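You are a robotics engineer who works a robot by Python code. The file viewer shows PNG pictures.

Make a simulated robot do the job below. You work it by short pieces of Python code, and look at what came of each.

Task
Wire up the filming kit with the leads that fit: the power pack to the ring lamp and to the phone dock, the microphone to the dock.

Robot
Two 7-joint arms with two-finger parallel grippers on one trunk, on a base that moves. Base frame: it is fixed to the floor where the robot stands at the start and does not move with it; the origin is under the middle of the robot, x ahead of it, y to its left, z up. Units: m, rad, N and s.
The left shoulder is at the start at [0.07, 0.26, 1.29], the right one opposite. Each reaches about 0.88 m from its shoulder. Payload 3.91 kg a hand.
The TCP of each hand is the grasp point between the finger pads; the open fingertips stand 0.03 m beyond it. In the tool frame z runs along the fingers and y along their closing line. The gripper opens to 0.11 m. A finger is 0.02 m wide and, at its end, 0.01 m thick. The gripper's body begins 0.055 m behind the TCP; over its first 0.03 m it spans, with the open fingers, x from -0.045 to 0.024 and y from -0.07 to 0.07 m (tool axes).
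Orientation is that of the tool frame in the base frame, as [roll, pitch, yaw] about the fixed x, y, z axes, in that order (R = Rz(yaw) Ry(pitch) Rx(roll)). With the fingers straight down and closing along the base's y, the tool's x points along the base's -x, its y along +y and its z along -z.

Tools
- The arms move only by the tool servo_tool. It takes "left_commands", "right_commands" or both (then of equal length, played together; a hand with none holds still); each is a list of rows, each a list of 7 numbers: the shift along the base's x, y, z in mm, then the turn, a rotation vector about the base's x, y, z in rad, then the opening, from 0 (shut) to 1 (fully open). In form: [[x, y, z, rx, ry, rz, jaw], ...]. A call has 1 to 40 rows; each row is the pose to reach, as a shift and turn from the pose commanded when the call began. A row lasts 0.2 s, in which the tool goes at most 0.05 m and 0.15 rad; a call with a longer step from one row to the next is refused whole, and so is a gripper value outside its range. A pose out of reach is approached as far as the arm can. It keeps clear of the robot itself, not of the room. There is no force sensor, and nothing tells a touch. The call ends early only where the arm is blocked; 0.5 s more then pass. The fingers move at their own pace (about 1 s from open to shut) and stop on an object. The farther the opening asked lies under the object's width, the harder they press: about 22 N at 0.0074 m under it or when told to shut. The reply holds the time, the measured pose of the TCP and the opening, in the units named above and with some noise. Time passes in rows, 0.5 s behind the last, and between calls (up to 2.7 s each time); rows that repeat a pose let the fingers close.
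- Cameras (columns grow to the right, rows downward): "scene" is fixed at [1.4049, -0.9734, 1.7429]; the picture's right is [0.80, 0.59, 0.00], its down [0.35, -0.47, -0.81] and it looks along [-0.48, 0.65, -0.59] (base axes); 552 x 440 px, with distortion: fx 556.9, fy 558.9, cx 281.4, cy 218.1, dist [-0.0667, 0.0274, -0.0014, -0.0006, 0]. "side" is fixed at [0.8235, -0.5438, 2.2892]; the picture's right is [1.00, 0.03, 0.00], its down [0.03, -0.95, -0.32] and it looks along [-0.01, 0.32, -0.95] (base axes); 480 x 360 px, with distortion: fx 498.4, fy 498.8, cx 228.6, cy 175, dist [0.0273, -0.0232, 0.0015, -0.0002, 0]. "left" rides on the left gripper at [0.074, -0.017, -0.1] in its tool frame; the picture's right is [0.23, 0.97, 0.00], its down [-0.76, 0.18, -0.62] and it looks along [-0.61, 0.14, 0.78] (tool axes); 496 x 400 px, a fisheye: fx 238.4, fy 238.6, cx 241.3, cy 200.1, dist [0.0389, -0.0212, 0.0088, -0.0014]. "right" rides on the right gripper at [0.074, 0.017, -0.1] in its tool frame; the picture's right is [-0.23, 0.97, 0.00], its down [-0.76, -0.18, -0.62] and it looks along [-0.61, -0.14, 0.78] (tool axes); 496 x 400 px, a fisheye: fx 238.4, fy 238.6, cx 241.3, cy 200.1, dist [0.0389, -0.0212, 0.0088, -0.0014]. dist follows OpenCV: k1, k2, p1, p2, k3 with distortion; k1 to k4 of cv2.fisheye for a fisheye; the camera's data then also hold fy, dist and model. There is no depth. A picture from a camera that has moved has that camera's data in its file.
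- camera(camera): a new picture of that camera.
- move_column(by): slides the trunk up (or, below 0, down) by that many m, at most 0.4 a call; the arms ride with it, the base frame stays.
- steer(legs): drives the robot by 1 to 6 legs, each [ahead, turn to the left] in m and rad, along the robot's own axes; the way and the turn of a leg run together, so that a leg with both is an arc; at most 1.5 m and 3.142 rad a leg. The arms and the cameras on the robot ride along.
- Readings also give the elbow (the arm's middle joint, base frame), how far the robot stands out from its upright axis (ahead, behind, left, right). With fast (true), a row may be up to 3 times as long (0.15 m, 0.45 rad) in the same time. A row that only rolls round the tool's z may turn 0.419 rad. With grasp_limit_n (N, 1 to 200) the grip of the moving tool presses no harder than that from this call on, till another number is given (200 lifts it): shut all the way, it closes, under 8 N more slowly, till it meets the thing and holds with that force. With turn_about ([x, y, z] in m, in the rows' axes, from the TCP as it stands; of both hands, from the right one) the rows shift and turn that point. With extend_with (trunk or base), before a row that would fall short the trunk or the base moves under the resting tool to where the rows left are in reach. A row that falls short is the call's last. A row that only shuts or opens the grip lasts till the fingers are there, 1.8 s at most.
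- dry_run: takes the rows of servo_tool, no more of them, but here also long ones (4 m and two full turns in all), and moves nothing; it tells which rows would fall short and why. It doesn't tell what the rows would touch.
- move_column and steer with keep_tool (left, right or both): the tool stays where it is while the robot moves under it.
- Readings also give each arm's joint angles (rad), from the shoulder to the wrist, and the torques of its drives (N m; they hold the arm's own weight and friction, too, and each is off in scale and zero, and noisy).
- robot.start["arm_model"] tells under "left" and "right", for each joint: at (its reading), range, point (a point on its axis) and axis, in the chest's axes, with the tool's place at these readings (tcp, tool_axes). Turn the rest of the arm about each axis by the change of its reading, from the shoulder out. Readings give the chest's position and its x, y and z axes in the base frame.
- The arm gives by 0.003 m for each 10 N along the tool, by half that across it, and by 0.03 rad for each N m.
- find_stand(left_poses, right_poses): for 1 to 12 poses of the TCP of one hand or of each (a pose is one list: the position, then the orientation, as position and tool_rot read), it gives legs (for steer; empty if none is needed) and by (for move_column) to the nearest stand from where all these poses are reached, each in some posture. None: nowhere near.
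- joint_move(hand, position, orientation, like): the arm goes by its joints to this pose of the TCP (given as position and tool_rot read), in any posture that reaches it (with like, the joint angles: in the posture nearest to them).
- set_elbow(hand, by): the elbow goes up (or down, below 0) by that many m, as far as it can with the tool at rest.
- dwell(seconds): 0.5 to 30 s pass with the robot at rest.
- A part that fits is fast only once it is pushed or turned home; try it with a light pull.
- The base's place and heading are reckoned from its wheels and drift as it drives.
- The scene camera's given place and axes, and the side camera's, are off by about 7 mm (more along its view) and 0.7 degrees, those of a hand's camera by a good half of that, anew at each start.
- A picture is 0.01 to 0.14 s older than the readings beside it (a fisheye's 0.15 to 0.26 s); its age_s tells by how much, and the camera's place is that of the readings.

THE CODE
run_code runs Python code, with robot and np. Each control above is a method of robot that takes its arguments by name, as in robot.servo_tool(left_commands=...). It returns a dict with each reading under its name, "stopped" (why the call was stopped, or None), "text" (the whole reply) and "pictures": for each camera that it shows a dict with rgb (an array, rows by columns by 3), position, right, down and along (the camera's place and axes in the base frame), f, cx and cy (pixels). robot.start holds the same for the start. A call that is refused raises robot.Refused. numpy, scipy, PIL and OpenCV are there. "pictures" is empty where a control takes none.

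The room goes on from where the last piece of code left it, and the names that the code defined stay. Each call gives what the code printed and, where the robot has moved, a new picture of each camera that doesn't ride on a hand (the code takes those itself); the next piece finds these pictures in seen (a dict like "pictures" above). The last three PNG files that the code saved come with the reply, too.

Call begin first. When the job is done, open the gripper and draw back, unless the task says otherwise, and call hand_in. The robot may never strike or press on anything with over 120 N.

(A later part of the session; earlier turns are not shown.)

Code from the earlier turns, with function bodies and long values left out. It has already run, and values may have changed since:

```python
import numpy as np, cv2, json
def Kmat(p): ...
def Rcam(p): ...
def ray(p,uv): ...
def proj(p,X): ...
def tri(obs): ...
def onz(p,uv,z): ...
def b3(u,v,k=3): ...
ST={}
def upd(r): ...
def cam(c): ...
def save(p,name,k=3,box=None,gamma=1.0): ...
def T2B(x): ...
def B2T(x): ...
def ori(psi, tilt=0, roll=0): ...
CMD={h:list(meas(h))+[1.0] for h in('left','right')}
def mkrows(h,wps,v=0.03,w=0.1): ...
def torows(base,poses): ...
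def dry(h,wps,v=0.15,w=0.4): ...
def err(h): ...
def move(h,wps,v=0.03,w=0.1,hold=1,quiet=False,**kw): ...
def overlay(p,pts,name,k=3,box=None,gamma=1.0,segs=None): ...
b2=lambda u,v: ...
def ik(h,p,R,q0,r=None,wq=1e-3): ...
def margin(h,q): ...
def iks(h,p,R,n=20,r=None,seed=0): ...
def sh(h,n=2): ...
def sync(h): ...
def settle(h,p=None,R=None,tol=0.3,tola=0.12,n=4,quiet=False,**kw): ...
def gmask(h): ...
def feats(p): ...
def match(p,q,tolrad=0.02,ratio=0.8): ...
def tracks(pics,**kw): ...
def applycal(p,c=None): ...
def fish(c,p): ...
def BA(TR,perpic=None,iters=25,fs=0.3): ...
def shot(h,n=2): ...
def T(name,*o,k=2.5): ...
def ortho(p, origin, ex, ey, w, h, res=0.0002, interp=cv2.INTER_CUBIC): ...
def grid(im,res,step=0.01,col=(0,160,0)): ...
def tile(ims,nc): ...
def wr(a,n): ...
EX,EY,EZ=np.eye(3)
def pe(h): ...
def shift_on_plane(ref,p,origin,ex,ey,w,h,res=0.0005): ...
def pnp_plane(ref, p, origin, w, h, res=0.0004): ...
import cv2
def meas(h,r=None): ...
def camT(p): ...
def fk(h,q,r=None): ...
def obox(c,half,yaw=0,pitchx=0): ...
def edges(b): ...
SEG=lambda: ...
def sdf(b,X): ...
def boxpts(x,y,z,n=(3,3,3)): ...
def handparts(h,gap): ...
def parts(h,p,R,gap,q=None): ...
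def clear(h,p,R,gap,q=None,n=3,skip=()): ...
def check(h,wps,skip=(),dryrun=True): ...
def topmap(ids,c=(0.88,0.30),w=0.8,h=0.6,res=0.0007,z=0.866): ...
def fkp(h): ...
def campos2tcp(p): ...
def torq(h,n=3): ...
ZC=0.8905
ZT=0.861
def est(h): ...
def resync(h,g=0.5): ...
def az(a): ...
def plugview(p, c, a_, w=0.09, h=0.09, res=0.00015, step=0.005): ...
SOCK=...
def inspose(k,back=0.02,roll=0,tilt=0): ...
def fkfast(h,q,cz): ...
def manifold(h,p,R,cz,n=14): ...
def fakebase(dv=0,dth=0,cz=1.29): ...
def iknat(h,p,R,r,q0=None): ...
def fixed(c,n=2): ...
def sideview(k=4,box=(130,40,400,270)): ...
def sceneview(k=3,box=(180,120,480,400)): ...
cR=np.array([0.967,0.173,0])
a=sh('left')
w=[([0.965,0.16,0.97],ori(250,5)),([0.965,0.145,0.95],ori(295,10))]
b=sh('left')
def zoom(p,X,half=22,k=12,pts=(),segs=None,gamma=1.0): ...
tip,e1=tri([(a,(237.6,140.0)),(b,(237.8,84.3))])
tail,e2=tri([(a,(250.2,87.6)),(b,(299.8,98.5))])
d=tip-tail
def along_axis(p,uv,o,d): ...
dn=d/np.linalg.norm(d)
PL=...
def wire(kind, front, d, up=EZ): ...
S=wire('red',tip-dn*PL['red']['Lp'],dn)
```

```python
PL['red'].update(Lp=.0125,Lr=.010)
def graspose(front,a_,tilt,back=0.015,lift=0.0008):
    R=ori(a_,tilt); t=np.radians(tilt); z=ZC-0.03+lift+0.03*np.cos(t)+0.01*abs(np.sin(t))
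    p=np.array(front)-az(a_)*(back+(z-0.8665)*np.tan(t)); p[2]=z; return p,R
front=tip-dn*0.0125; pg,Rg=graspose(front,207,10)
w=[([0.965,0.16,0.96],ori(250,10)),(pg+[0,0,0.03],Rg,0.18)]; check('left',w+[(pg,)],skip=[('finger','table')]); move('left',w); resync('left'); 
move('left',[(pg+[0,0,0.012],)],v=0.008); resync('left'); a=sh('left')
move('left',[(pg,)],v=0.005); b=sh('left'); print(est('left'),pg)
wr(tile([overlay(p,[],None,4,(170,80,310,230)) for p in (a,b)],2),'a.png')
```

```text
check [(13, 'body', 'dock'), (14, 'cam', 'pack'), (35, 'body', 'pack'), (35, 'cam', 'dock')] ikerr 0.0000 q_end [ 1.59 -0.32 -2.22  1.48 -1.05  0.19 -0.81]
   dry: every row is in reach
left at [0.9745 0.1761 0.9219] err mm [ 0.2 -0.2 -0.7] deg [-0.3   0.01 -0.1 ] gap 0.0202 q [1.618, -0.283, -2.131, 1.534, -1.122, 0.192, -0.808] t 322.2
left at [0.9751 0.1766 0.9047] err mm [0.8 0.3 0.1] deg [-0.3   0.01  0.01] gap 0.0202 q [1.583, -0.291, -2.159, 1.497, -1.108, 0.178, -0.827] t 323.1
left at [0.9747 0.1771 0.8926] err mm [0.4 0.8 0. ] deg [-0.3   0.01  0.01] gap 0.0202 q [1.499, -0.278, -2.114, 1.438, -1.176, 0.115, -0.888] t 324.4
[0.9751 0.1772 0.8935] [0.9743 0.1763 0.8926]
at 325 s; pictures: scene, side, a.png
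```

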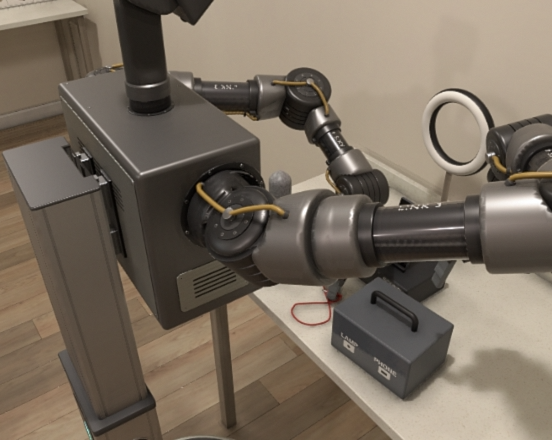

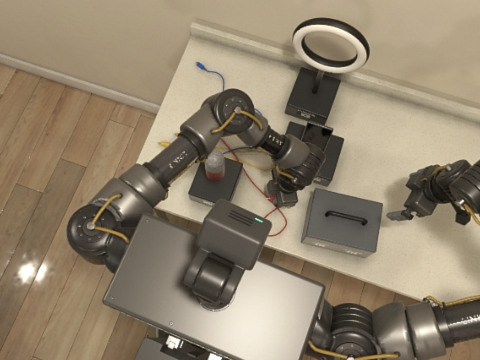

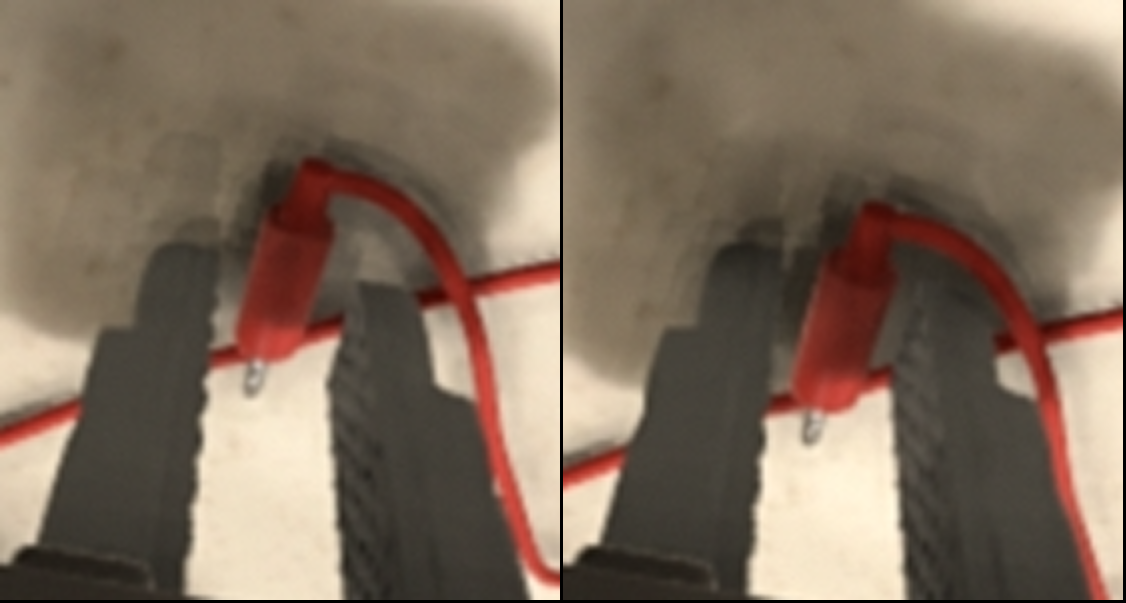

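```python
move('left',[(pg+[0,0,-0.0005],)],v=0.005,quiet=True)
move('left',[(None,None,0.0)],hold=3); a=sh('left'); print(est('left'))
move('left',[(pg+[0,0,0.05],)],v=0.012); b=sh('left')
wr(tile([overlay(p,[],None,6,(190,110,290,220)) for p in (a,b)],2),'a.png')
```

```text
left at [0.9735 0.1762 0.8926] err mm [-0.8 -0.1  0.5] deg [-0.3   0.01  0.01] gap 0.0106 q [1.501, -0.276, -2.115, 1.44, -1.176, 0.113, -0.888] t 327.0
[0.974  0.1772 0.8931]
left at [0.9737 0.1763 0.9439] err mm [-0.6 -0.   1.3] deg [-0.3   0.01  0.01] gap 0.0106 q [1.595, -0.251, -2.032, 1.538, -1.232, 0.162, -0.834] t 328.9
at 329 s; pictures: scene, side, a.png
```

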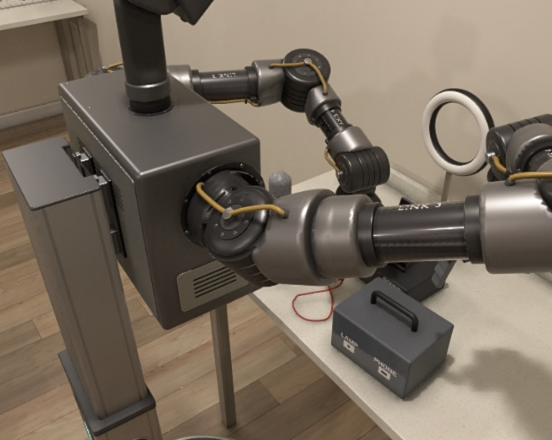

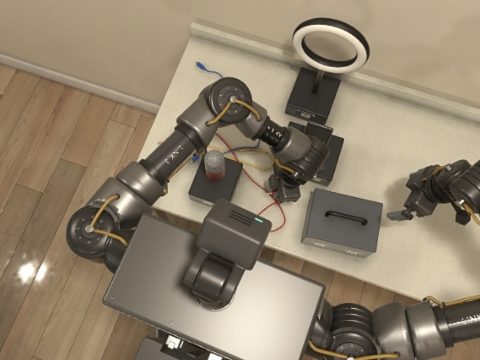

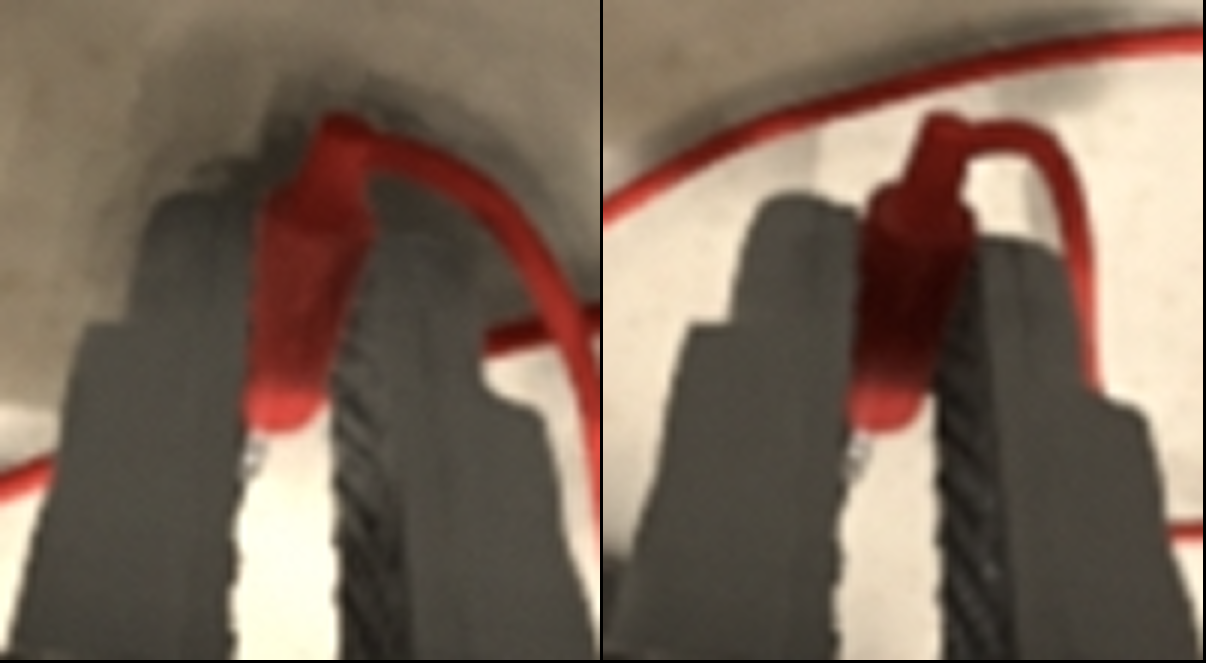

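```python
def column(by):
    r=upd(robot.move_column(by=by)); upd(robot.dwell(seconds=1.0))
    for h in CMD: sync(h); resync(h,0.5)
    print('chest z',ST['chest position'][2],ST['trunk travel left (down, up)'])
print(ST['chest position'],ST['trunk travel left (down, up)'])
column(round(1.42-ST['chest position'][2],3))
# plug in the left tool frame, from the grasp
Rg=ori(207,10); tipT=Rg.T@(np.r_[tip[:2],0.867]-np.array([0.974,0.1768,0.8928])); tipT[1]=0; dT=Rg.T@az(207); print(tipT,dT)
def plugpose(k,dist,tipT,dT,roll=0,off=(0,0),yaw=0):
    # tool pose that puts the pin's tip dist in front of socket k; off = (right, up)
    c,a_=SOCK[k]; tilt=np.degrees(np.arctan2(-dT[2],-dT[0])); R=ori(a_+yaw,-tilt if False else np.degrees(np.arctan2(dT[2],-dT[0])),roll)
    return c-az(a_)*dist+az(a_-90)*off[0]+EZ*off[1]-R@tipT,R
p1,R1=plugpose('OUT',0.03,tipT,dT); print(p1,R1@dT)
w=[([0.96,0.10,1.02],ori(150,10)),([0.90,0.02,0.99],ori(110,10)),(p1+[0,0,0.03],R1),(p1,R1)]; check('left',w+[plugpose('OUT',-0.0125,tipT,dT)])
wr_=[([1.12,0.05,1.12],ori(-190,20)),([0.99,0.02,1.03],ori(-190,30)),([0.905,0.03,0.935],ori(-190,30))]; check('right',wr_)
```

```text
[0.8054, -0.4962, 1.3154] [-0.825, 0.115]
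chest z 1.4211 [-0.93, 0.01]
[-0.0271  0.      0.031 ] [-0.9848  0.      0.1736]
[0.7918 0.0222 0.9268] [ 0.  1. -0.]
check [(4, 'finger', 'mic'), (14, 'j5', 'micbody'), (26, 'j6', 'micbody'), (27, 'body', 'micbody')] ikerr 0.0000 q_end [ 1.31  0.02 -2.43  2.17 -1.06 -0.83 -2.53]
   dry: every row is in reach
check [(42, 'finger', 'mic'), (43, 'finger', 'table'), (68, 'finger', 'handle'), (71, 'finger', 'pack')] ikerr 0.0314 q_end [ 1.29 -0.03 -2.49  2.05 -0.16 -0.79  1.64]
   dry: right hand would fall short: row 2, 3, 4, 5 (row 2: joint 3, 4 at its end (1 is at the shoulder); short by 0.091 m and 0.035 rad; another posture of the arm reaches the last pose; with extend_with the robot looks for a place from which the rows are in reach)
at 332 s; pictures: scene, side
```

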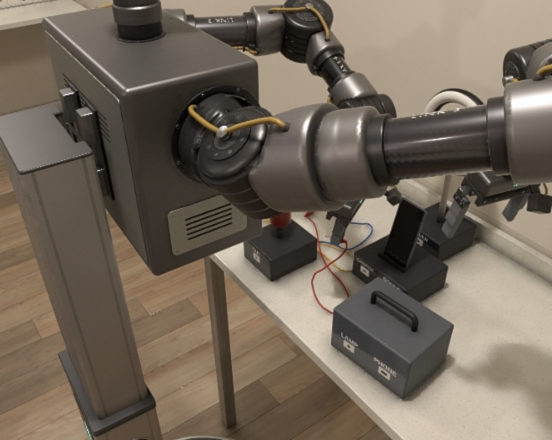

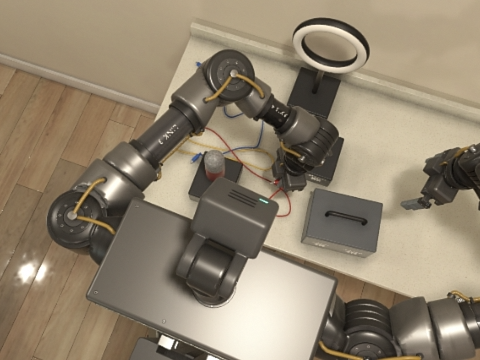

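```python
move('left',w,v=0.025); resync('left'); 
wr_=[([1.10,0.18,1.12],ori(-190,10)),([0.99,0.11,1.03],ori(-190,20)),([0.94,0.05,0.98],ori(-190,28)),([0.905,0.03,0.935],ori(-190,30))]; check('right',wr_)
def selfclear(p=None,R=None,h='right',q=None,gap=None):
    o='left' if h=='right' else 'right'
    A=parts(o,*meas(o),ST[o+'_finger_gap'],np.array(ST[o+'_joint angles']))
    if p is None: p,R=meas(h); q=np.array(ST[h+'_joint angles'])
    B=parts(h,np.array(p),R,ST[h+'_finger_gap'] if gap is None else gap,q)
    return sorted((round(float(np.linalg.norm(X[:,None]-Y[None],axis=2).min()-r-r2)*1000),o+' '+k,h+' '+k2) for k,(X,r) in A.items() for k2,(Y,r2) in B.items())[:3]
print(selfclear(*wr_[-1],q=ik('right',np.array(wr_[-1][0]),wr_[-1][1],np.array(ST['right_joint angles']))[0]))
a=sh('left'); wr(overlay(a,[SOCK['OUT'][0]],None,4,(130,100,340,250)),'a.png')
```

```text
left at [0.7918 0.0233 0.927 ] err mm [-0.   1.1  0.2] deg [-0.09 -0.09 -0.1 ] gap 0.0106 q [1.229, -0.079, -2.464, 2.238, -1.23, -0.906, -2.26] t 337.8
check [(42, 'finger', 'mic'), (43, 'finger', 'table'), (66, 'finger', 'pack'), (67, 'cam', 'pack')] ikerr 0.0000 q_end [ 1.09  0.16 -2.17  2.04 -0.44 -0.81  1.48]
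   dry: every row is in reach
[(24, 'left body', 'right body'), (39, 'left j5', 'right j6'), (42, 'left body', 'right finger')]
at 338 s; pictures: scene, side, a.png
```

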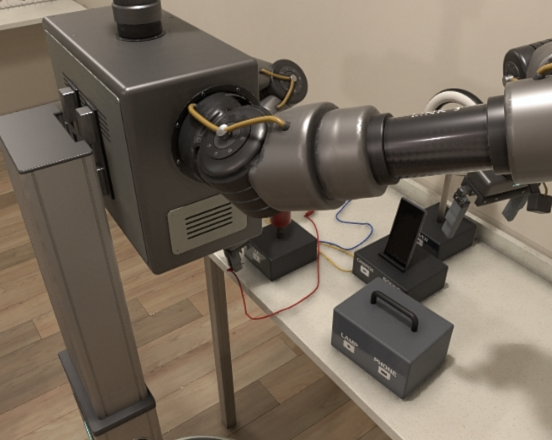

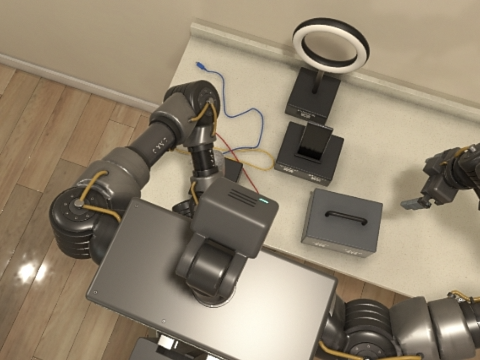

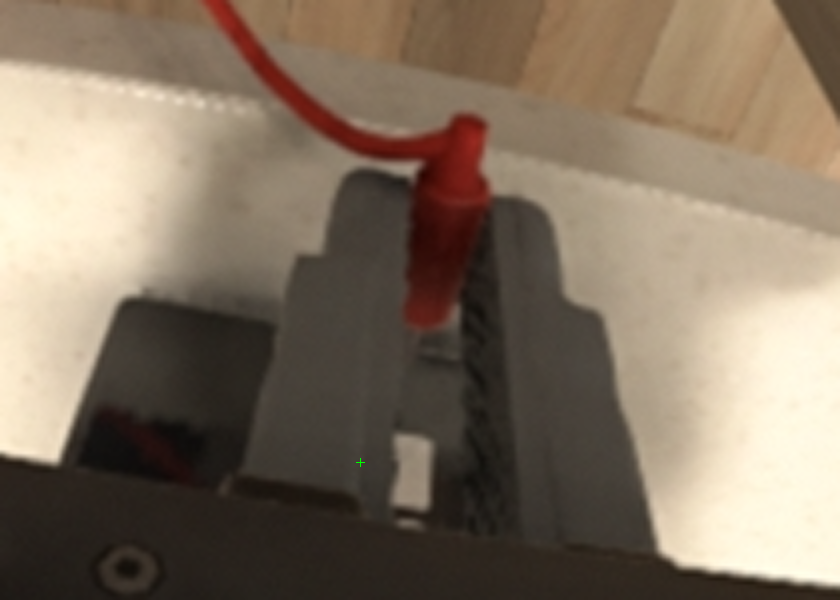

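```python
wr_[-1]=([0.92,0.03,0.935],ori(-190,30))
move('right',wr_,v=0.025); print(selfclear()); b=sh('right')
def intool(h,x): p,R=meas(h); return est(h)+R@x
def curwire(h,kind): 
    p,R=meas(h); return wire(kind,intool(h,tipT)-R@dT*PL[kind]['Lp'],R@dT,-R[:,2])
wr(tile([zoom(b,[0.792,0.05,0.90],45,8),zoom(b,[0.792,0.05,0.90],45,8,pts=[SOCK['OUT'][0]],segs=curwire('left','red'))],2),'a.png')
```

```text
right at [0.9186 0.0296 0.934 ] err mm [-1.4 -0.4 -1. ] deg [ 0.05 -0.45 -0.  ] gap 0.11 q [1.091, 0.202, -2.171, 2.07, -0.438, -0.817, 1.45] t 343.3
[(36, 'left body', 'right body'), (49, 'left j5', 'right j6'), (54, 'left body', 'right finger')]
zoom pic 80 x0,y0,k 213 162 8
zoom pic 80 x0,y0,k 213 162 8
at 344 s; pictures: scene, side, a.png
```

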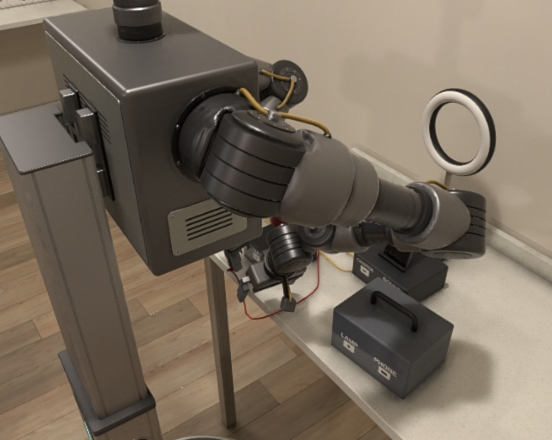

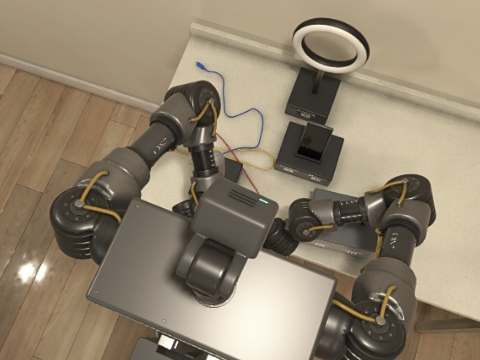

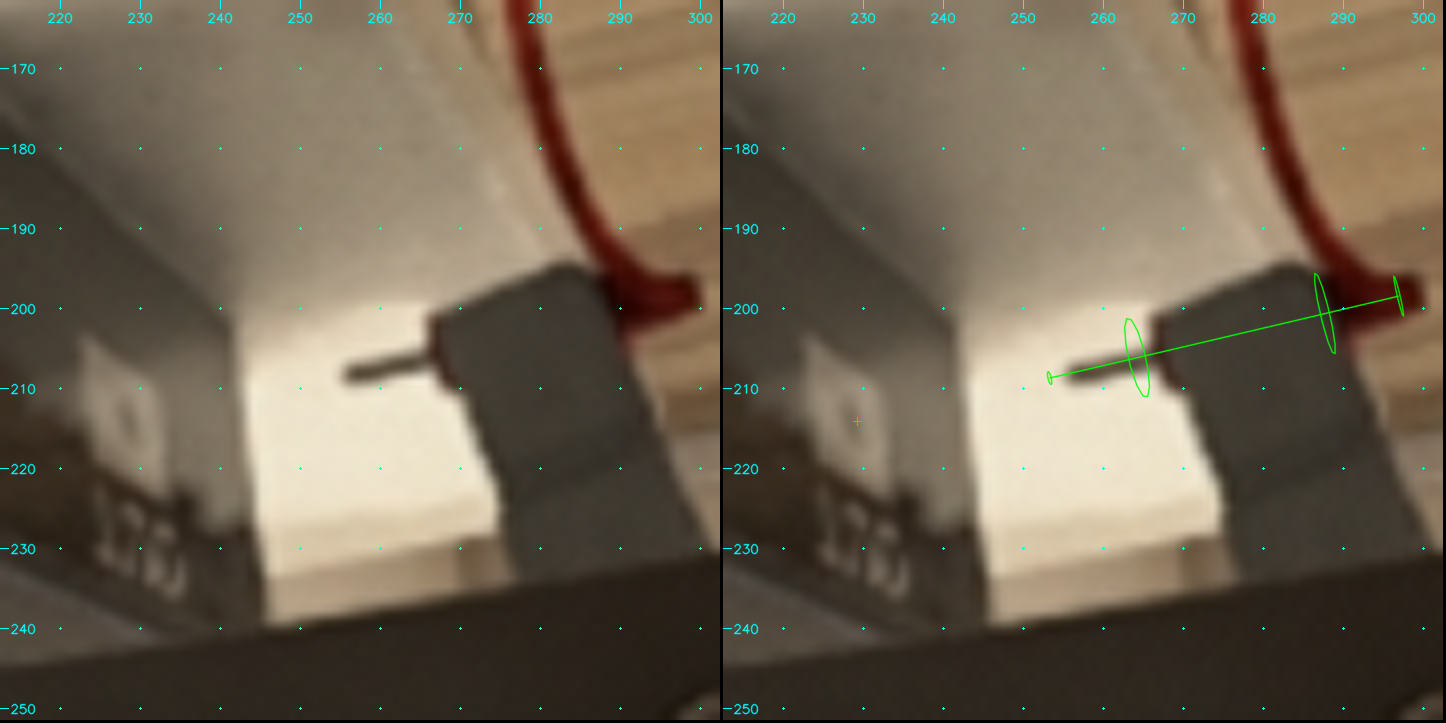

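```python
def platesegs(k,c=None):
    c=SOCK[k][0] if c is None else c; ex=az(SOCK[k][1]-90); P=[c+ex*.014*i+EZ*.009*j for i,j in((1,1),(-1,1),(-1,-1),(1,-1),(1,1))]
    return list(zip(P[:-1],P[1:]))
def faceview(p,k,w=0.06,h=0.05,res=0.0001,gamma=0.7,c=None):
    c=SOCK[k][0] if c is None else c
    im=ortho(p,c,az(SOCK[k][1]-90),EZ,w,h,res); im=(255*(im/255.)**gamma).astype(np.uint8); im=grid(im,res,0.005); ny,nx=im.shape[:2]
    for i in(-1,1):
        for j in(-1,1):
            x=int(nx/2+i*.014/res);y=int(ny/2+j*.009/res); cv2.line(im,(x,y),(x-i*20,y),(0,255,0),1); cv2.line(im,(x,y),(x,y-j*20),(0,255,0),1)
    return im
move('left',[plugpose('OUT',0.008,tipT,dT)],v=0.005); a=sh('left'); b=shot('right')
wr(tile([faceview(a,'OUT'),faceview(b,'OUT'),zoom(a,(231,188),25,12,gamma=.7),zoom(b,SOCK['OUT'][0]-[0,.008,0],25,12,gamma=.7)],2),'a.png')
```

```text
left at [0.7943 0.0454 0.9283] err mm [2.5 1.2 1.5] deg [-0.09 -0.09 -0.1 ] gap 0.0106 q [1.243, 0.017, -2.391, 2.199, -1.194, -0.873, -2.429] t 345.5
zoom pic 81 x0,y0,k 206 163 12
zoom pic 82 x0,y0,k 211 188 12
at 346 s; pictures: scene, side, a.png
```

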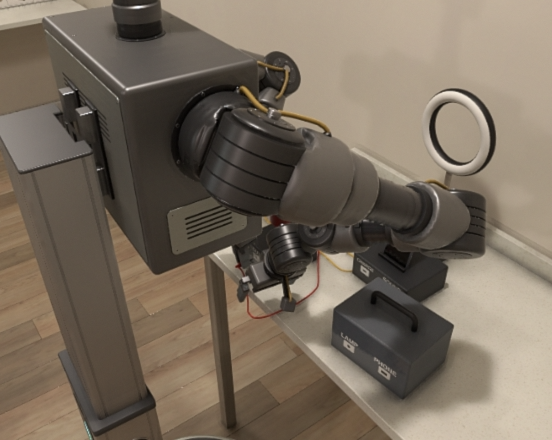

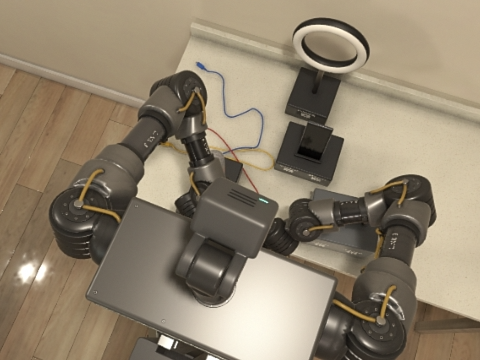

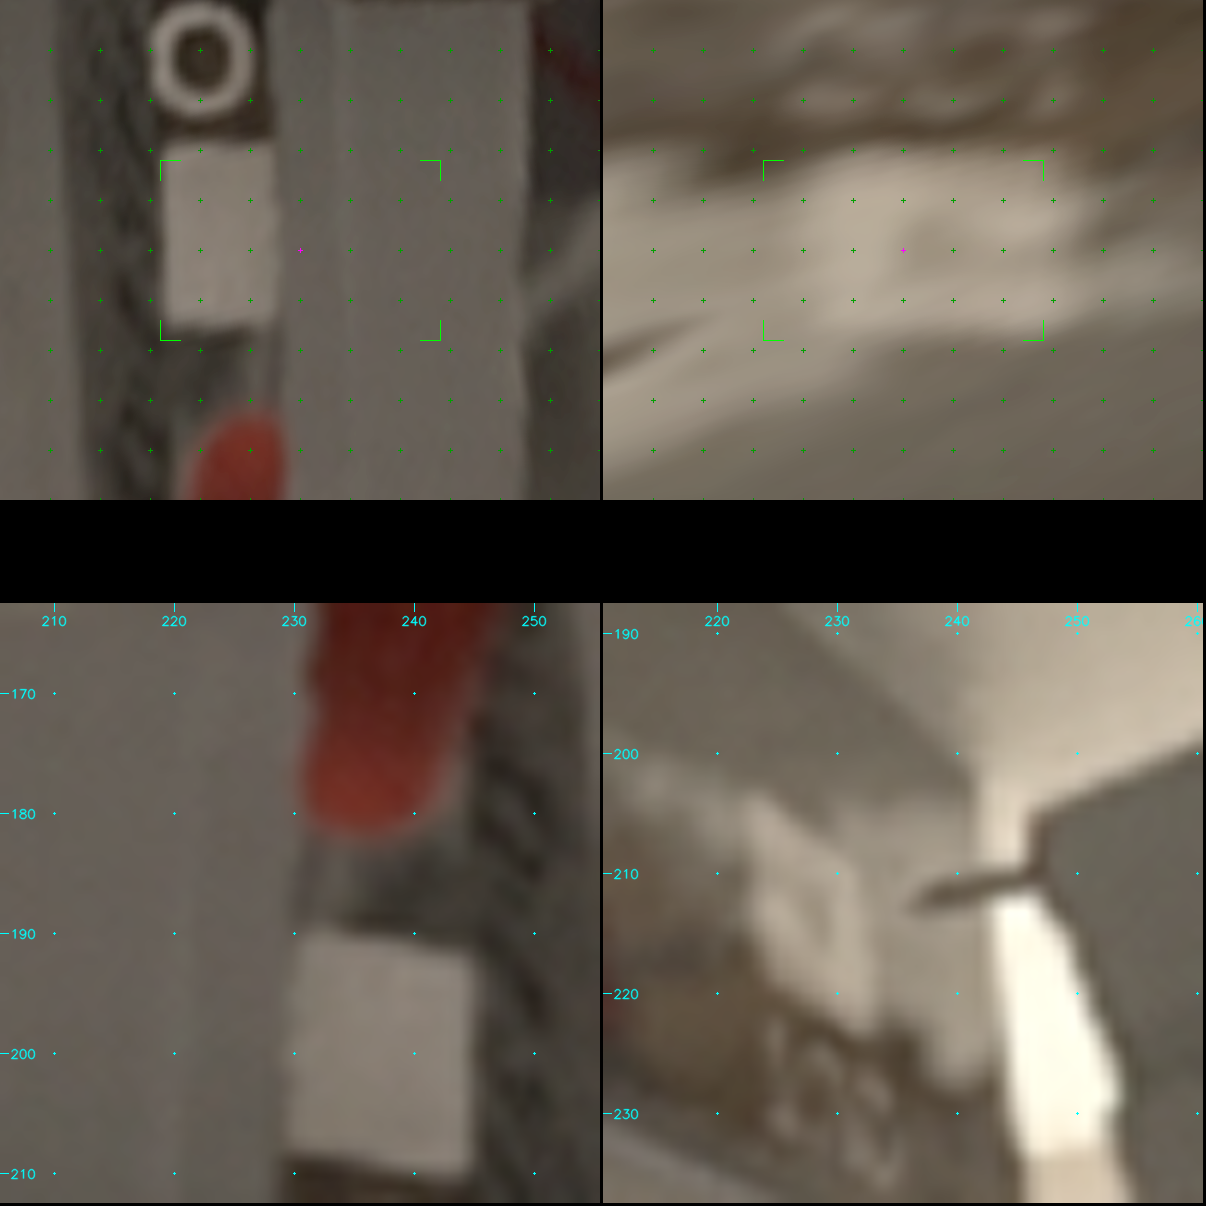

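```python
def rel(k,a,b,offa,hole_b,tip_a,tip_b):
    c,a_=SOCK[k]; ex=az(a_-90); ha=proj(a,c+ex*offa[0]/1000+EZ*offa[1]/1000)
    H,e1=tri([(a,ha),(b,hole_b)]); Tp,e2=tri([(a,tip_a),(b,tip_b)]); d=(Tp-H)*1000
    print('hole',H,e1,'tip',Tp,e2,'\n tip-hole: right %.2f, in %.2f, up %.2f'%(d@ex,d@az(a_),d[2])); return H,Tp
H,Tp=rel('OUT',a,b,(2.2,1.4),(228.6,213.9),(231.9,188.3),(236.2,212.6))
t_,R_=a['tool']; tc=campos2tcp(a); print('tip in tool (camera-based)',R_.T@(Tp-tc))
r_=R_.T@ray(a,(231.9,188.3)); o_=R_.T@(a['position']-tc); print(o_,r_,o_+r_*(0.031-o_[2])/r_[2])
```

```text
hole [0.794  0.0845 0.9017] [0.46, 0.31] tip [0.7896 0.0765 0.9001] [0.44, 0.27] 
 tip-hole: right -4.33, in -8.02, up -1.56
tip in tool (camera-based) [-0.026   0.0019  0.032 ]
[ 0.0725 -0.0151 -0.1051] [-0.5787  0.1001  0.8094] [-0.0249  0.0017  0.031 ]
at 346 s; pictures: none, as the robot has not moved
```

```python
def nudge(h,k,right=0,inn=0,up=0,v=0.003,**kw):
    a_=SOCK[k][1]; return move(h,[(CMD[h][0]+(az(a_-90)*right+az(a_)*inn+EZ*up)/1000,)],v=v,**kw)
def look(k,hh='left',ho='right',tipa=(231,188),half=22,kk=11):
    a=sh(hh); b=shot(ho)
    wr(tile([faceview(a,k,0.048,0.048),zoom(a,tipa,half,kk,gamma=.7),zoom(b,SOCK[k][0]-az(SOCK[k][1])*.008,half,kk,gamma=.7)],3),'a.png'); return a,b
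nudge('left','OUT',4.3,4,1.5); a,b=look('OUT')
```

```text
left at [0.7949 0.0487 0.9284] err mm [-1.2  0.5  0.1] deg [-0.09 -0.09 -0.1 ] gap 0.0106 q [1.25, 0.017, -2.381, 2.19, -1.19, -0.86, -2.442] t 346.9
zoom pic 83 x0,y0,k 209 166 11
zoom pic 84 x0,y0,k 214 191 11
at 347 s; pictures: scene, side, a.png
```

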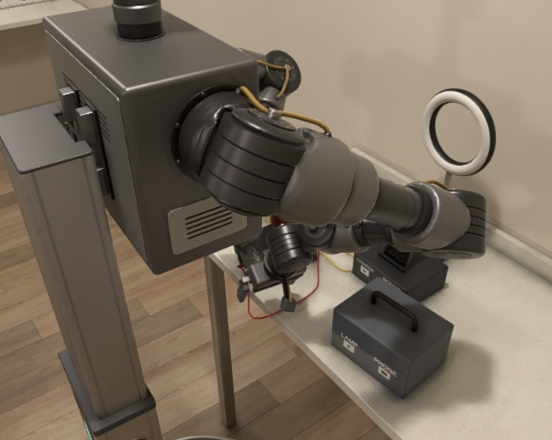

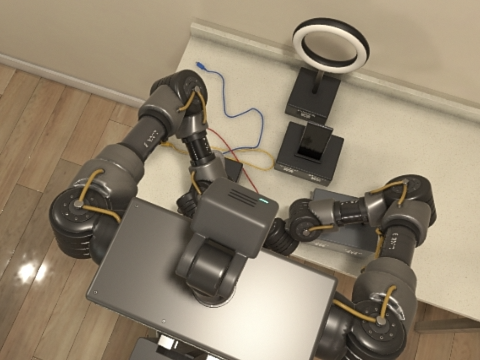

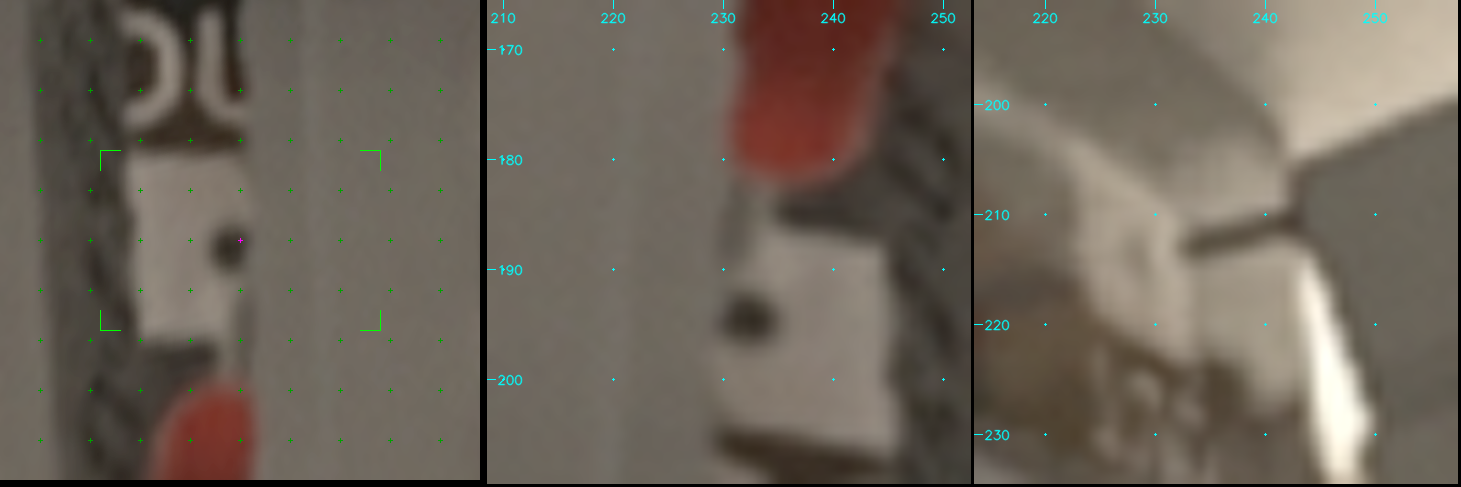

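```python
def rel2(k,a,b,hole_a,hole_b,tip_a,tip_b):
    c,a_=SOCK[k]; ex=az(a_-90)
    H,e1=tri([(a,hole_a),(b,hole_b)]); Tp,e2=tri([(a,tip_a),(b,tip_b)]); d=(Tp-H)*1000
    print('hole',H,e1,'tip',Tp,e2,'\n tip-hole: right %.2f, in %.2f, up %.2f'%(d@ex,d@az(a_),d[2])); return H,Tp
H,Tp=rel2('OUT',a,b,(232.2,194.6),(228.7,213.9),(231.6,188.8),(232.2,213.2))
tail_=tri([(a,(246.5,130.0)),(b,(276,204))]); print(torq('left').round(2))
```

```text
hole [0.7908 0.0851 0.9   ] [0.65, 0.4] tip [0.7924 0.0797 0.9003] [1.48, 0.93] 
 tip-hole: right 1.61, in -5.36, up 0.33
[13.07 -0.57  3.64  1.46 -0.33 -0.29 -0.17]
at 349 s; pictures: scene, side
```

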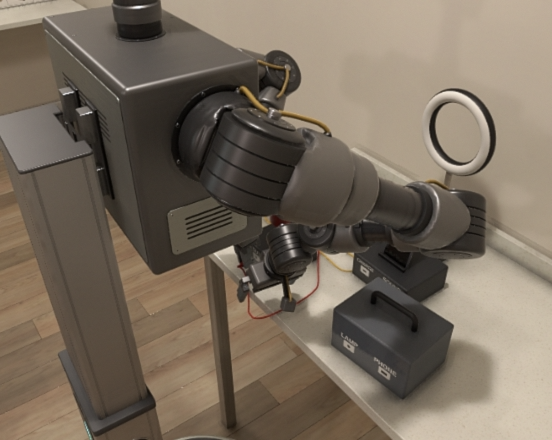

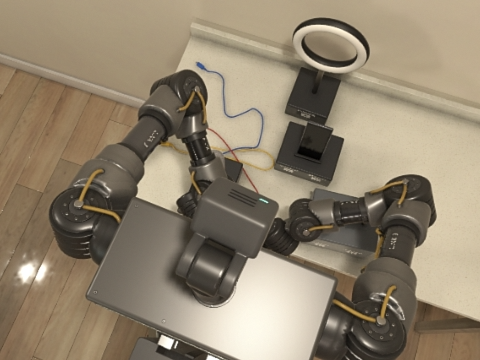

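```python
nudge('left','OUT',-1.4,3.3,0); a,b=look('OUT')
```

```text
left at [0.7941 0.052  0.9292] err mm [-0.6  0.6  0.9] deg [-0.09 -0.2  -0.12] gap 0.0106 q [1.255, 0.031, -2.377, 2.189, -1.18, -0.855, -2.464] t 349.6
zoom pic 85 x0,y0,k 209 166 11
zoom pic 86 x0,y0,k 214 191 11
at 350 s; pictures: scene, side, a.png
```

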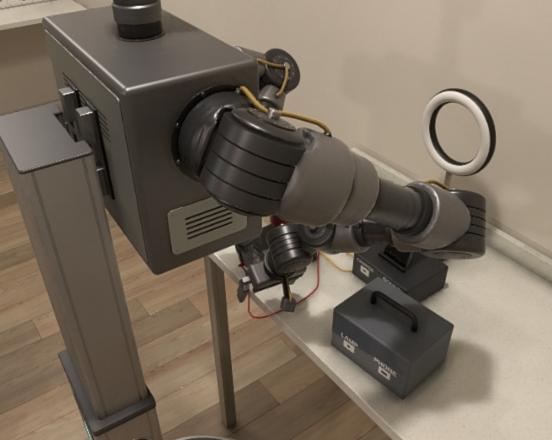

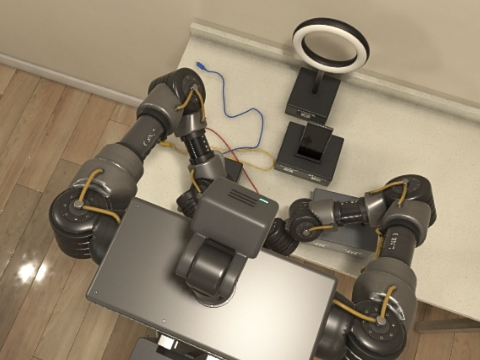

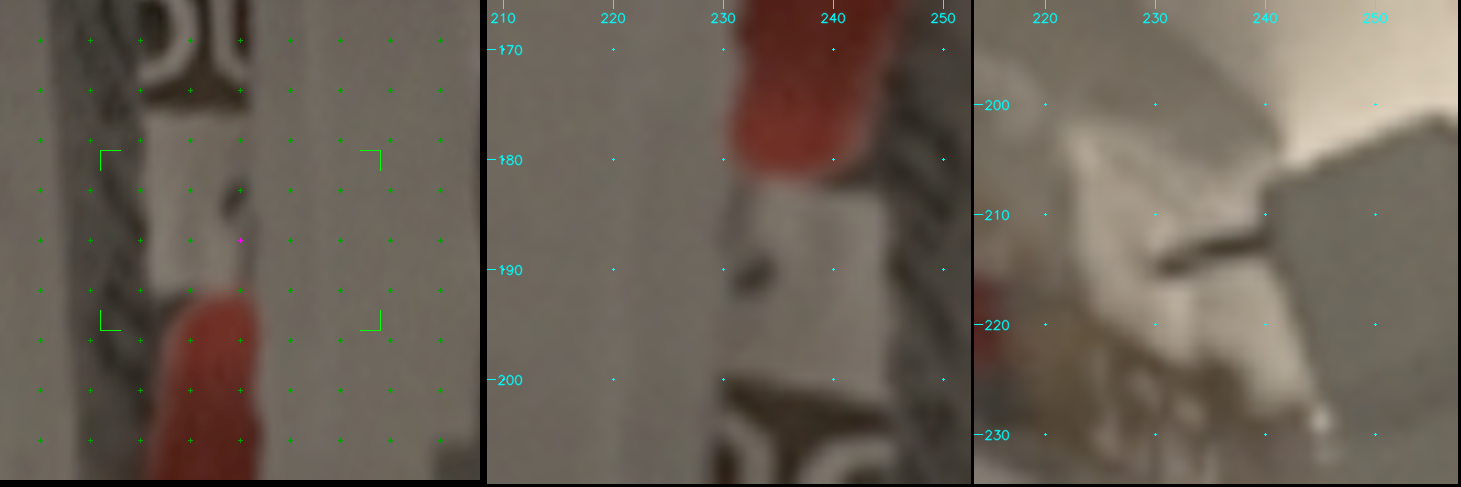

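```python
H,Tp=rel2('OUT',a,b,(232.3,190.2),(228.7,213.9),(231.6,189.2),(229.8,214.8))
b0=b
nudge('left','OUT',-0.5,1,-0.6,quiet=True); nudge('left','OUT',0,4.5,0,v=0.0015); a,b=look('OUT'); print(torq('left').round(2))
```

```text
hole [0.7912 0.086  0.9013] [1.61, 1.04] tip [0.7921 0.0842 0.9027] [1.13, 0.73] 
 tip-hole: right 0.86, in -1.82, up 1.41
left at [0.7944 0.0558 0.9267] err mm [ 0.2 -1.2 -1. ] deg [-0.09  0.03 -0.02] gap 0.0106 q [1.258, 0.045, -2.368, 2.175, -1.164, -0.843, -2.499] t 351.5
zoom pic 87 x0,y0,k 209 166 11
zoom pic 88 x0,y0,k 214 190 11
[14.36 -0.8   4.87  0.79 -0.09 -0.94 -0.2 ]
at 354 s; pictures: scene, side, a.png
```

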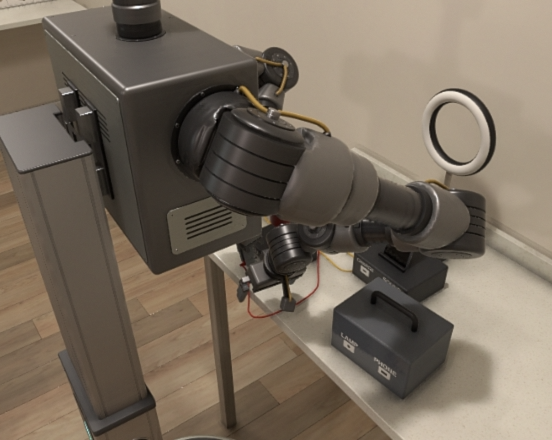

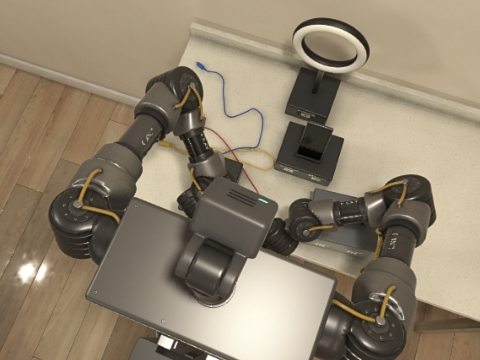

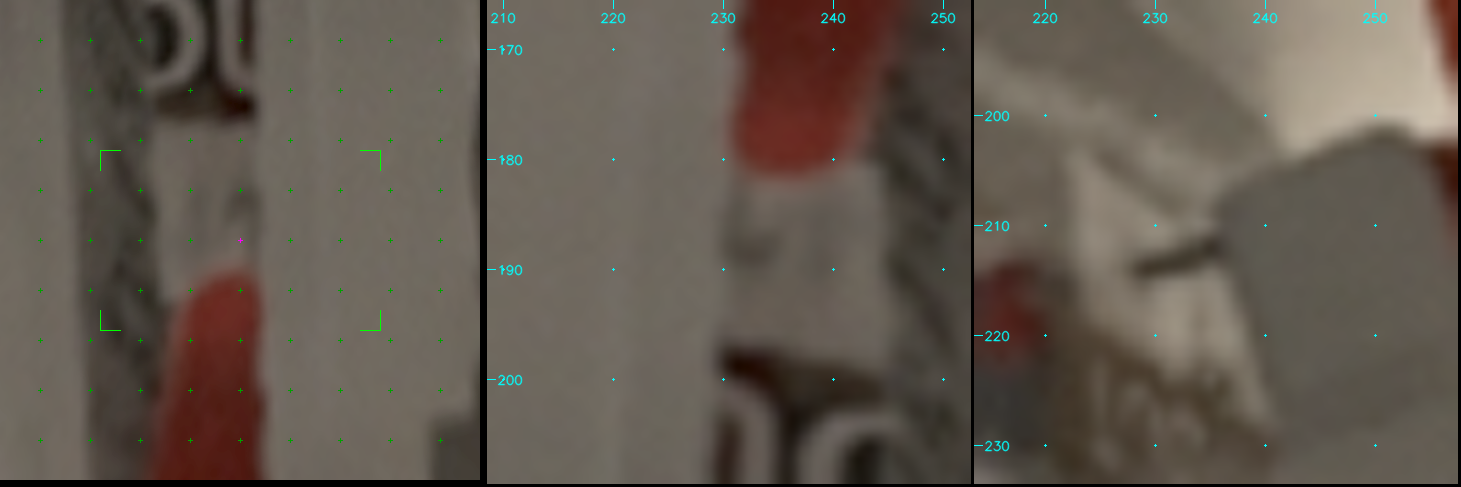

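```python
def force(h,dtau):
    P,R,A=fk(h,ST[h+'_joint angles']); pt=P[-1]+R[:,2]*0.026
    J=np.array([np.cross(A[i],pt-P[i]) for i in range(7)]); w=1/np.array([1.0,1.0,0.6,0.6,0.15,0.15,0.1])
    return np.linalg.lstsq(J*w[:,None],dtau*w,rcond=None)[0]
def imshift(p,q,box,mask=None):
    A=cv2.cvtColor(p['rgb'],cv2.COLOR_RGB2GRAY).astype(np.float32)[box[1]:box[3],box[0]:box[2]]; B=cv2.cvtColor(q['rgb'],cv2.COLOR_RGB2GRAY).astype(np.float32)
    M=np.array([[1,0,box[0]],[0,1,box[1]]],np.float32)
    try: cc,M=cv2.findTransformECC(A,B,M,cv2.MOTION_TRANSLATION,(3,100,1e-6),None,1)
    except Exception as e: return np.array([np.nan]*3)
    return np.array([M[0,2]-box[0],M[1,2]-box[1],cc])
tq0=np.array([13.07,-0.57,3.64,1.46,-0.33,-0.29,-0.17])
print(proj(b0,[[0.849,0.0842,0.863],[0.849,0.0842,0.93]]))
u_,v_=proj(b0,[0.849,0.0842,0.866]).astype(int); bx=(u_-14,v_-14,u_+14,v_+14)
def report(h,ho,bref,bx):
    tq=torq(h,2); b=shot(ho); print('F',force(h,tq-tq0).round(1),'fk',(fkp(h)*1000).round(1),'cmd',(CMD[h][0]*1000).round(1),'box shift px',imshift(bref,b,bx).round(2),'gap',ST[h+'_finger_gap']); return b
ims=[]; report('left','right',b0,bx)
for i in range(3):
    nudge('left','OUT',0,3,0,v=0.0015,quiet=True); b=report('left','right',b0,bx); ims.append(zoom(b,(236,212),22,11,gamma=.7))
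a=shot('left'); wr(tile(ims,3),'a.png')
```

```text
[[202.7972 162.1444]
 [206.1647 227.6734]]
F [2.7 1.7 0.4] fk [795.1  56.4 927.5] cmd [794.2  57.  927.7] box shift px [-0.06 -0.11  1.  ] gap 0.0106
F [1.  3.4 2.6] fk [794.7  58.4 927.9] cmd [794.2  60.  927.7] box shift px [-0.11 -0.15  1.  ] gap 0.0106
zoom pic 90 x0,y0,k 214 190 11
F [0.8 3.5 3.9] fk [794.5  61.3 927.9] cmd [794.2  63.  927.7] box shift px [-0.16 -0.05  0.99] gap 0.0106
zoom pic 91 x0,y0,k 214 190 11
F [1.  6.2 4.7] fk [795.8  64.3 927.6] cmd [794.2  66.  927.7] box shift px [-0.97 -0.14  0.99] gap 0.0106
zoom pic 92 x0,y0,k 214 190 11
at 360 s; pictures: scene, side, a.png
```

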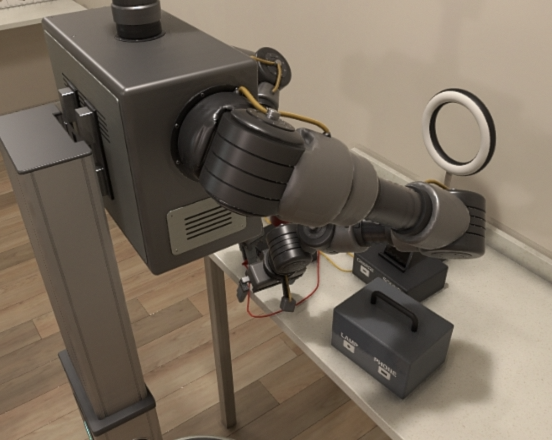

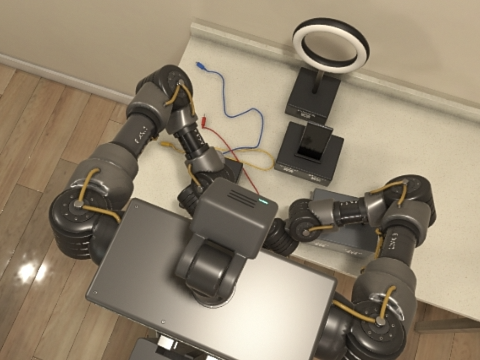

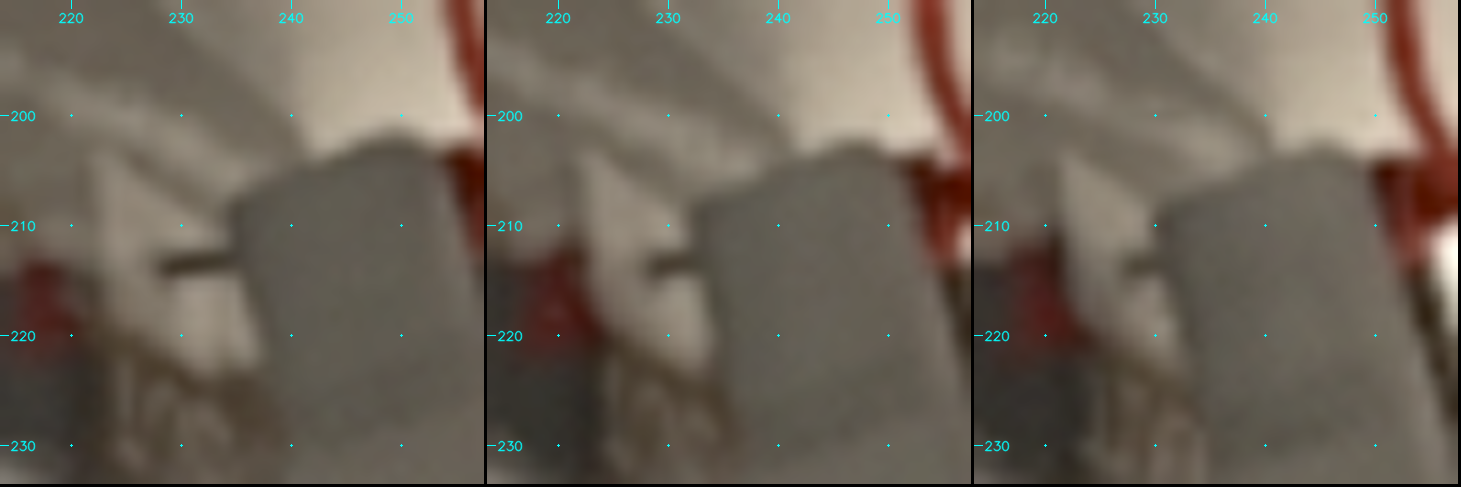

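```python
ims=[]
nudge('left','OUT',-0.3,0,-1.3,v=0.0015,quiet=True); b=report('left','right',b0,bx); ims.append(zoom(b,(236,212),22,11,gamma=.7))
nudge('left','OUT',0,2,0,v=0.0015,quiet=True); b=report('left','right',b0,bx); ims.append(zoom(b,(236,212),22,11,gamma=.7))
a=shot('left'); ims.append(zoom(a,(231,188),22,11,gamma=.7)); wr(tile(ims,3),'a.png')
```

```text
F [1.  6.7 1.3] fk [795.2  64.2 927.5] cmd [793.9  66.  926.4] box shift px [-1.33 -0.04  0.99] gap 0.0106
zoom pic 94 x0,y0,k 214 190 11
F [ 0.7  8.4 -2.5] fk [795.1  63.6 928. ] cmd [793.9  68.  926.4] box shift px [-1.31 -0.17  0.99] gap 0.0106
zoom pic 95 x0,y0,k 214 190 11
zoom pic 96 x0,y0,k 209 166 11
at 363 s; pictures: scene, side, a.png
```

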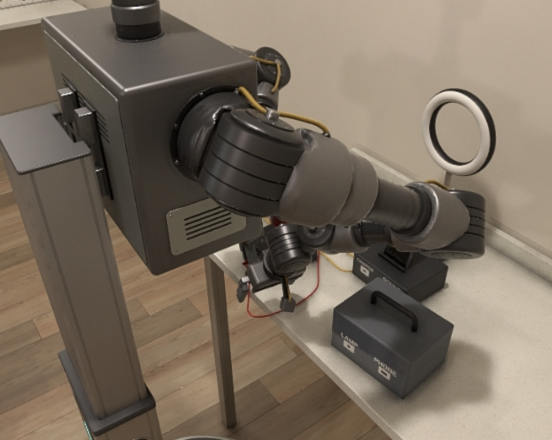

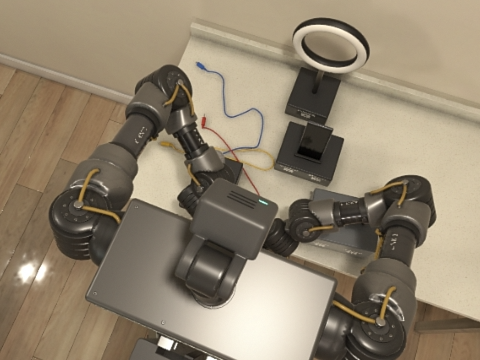

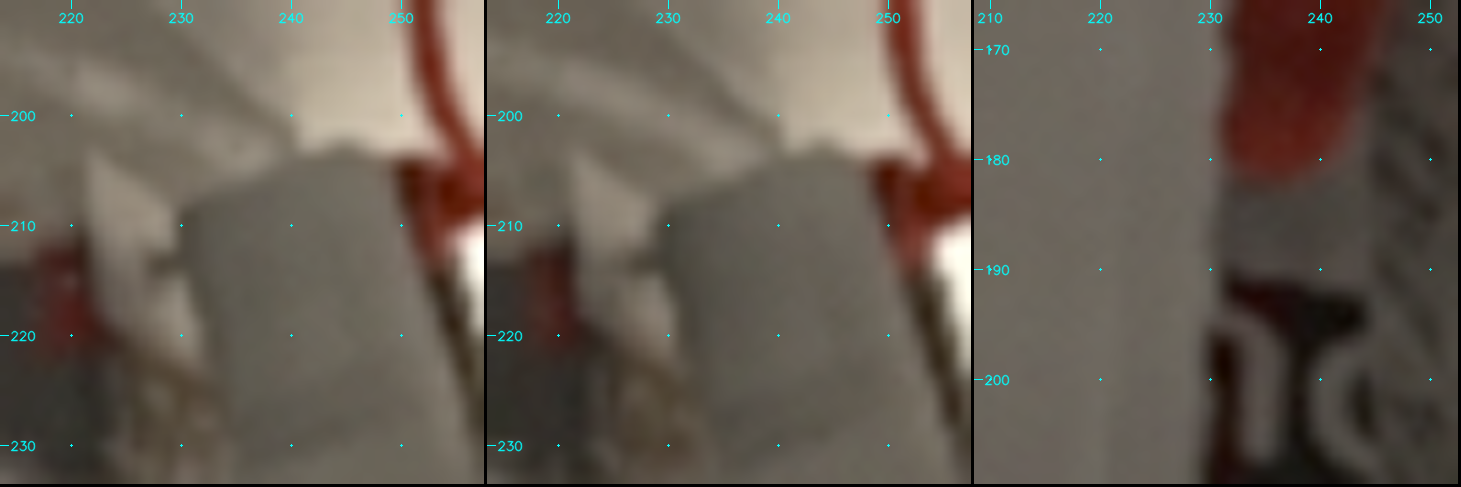

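```python
nudge('left','OUT',0,-2.5,0.3,v=0.0015,quiet=True)
Rb=ori(-90,12,-25); print(Rb[:,2])
tipb=np.array([0.800,0.2225+0.0014+0.0125,0.897]); pb=tipb-Rb[:,2]*0.03
w=[([0.96,0.08,1.0],ori(-190,20),0.25),([0.96,0.17,1.03],ori(-140,10)),([0.89,0.26,1.01],Rb),(pb+[0.005,0.03,0.03],Rb),(pb+[0,0.012,0],)]
check('right',w+[(pb,)])
q_=np.array(ST['right_joint angles'])
for x in mkrows('right',w,0.04,0.3):
    q_=ik('right',x[0],x[1],q_)[0]; print(selfclear(x[0],x[1],q=q_,gap=0.03)[0],end=' ')
```

```text
[-0.4134 -0.2079 -0.8865]
check [(-3, 'cam', 'phone'), (5, 'finger', 'mic'), (21, 'body', 'phone'), (24, 'finger', 'table')] ikerr 0.0000 q_end [ 1.32 -0.28 -2.37  0.98 -0.41  0.45 -0.12]
   dry: every row is in reach
(50, 'left body', 'right body') (57, 'left body', 'right body') (66, 'left j5', 'right j6') (62, 'left j5', 'right j6') (63, 'left j5', 'right j6') (70, 'left j5', 'right j6') (81, 'left j5', 'right j6') (90, 'left j5', 'right body') (96, 'left j5', 'right body') (106, 'left j5', 'right body') (112, 'left j5', 'right body') (116, 'left j5', 'right j5') (102, 'left j5', 'right j5') (86, 'left j5', 'right j5')
at 364 s; pictures: scene, side
```

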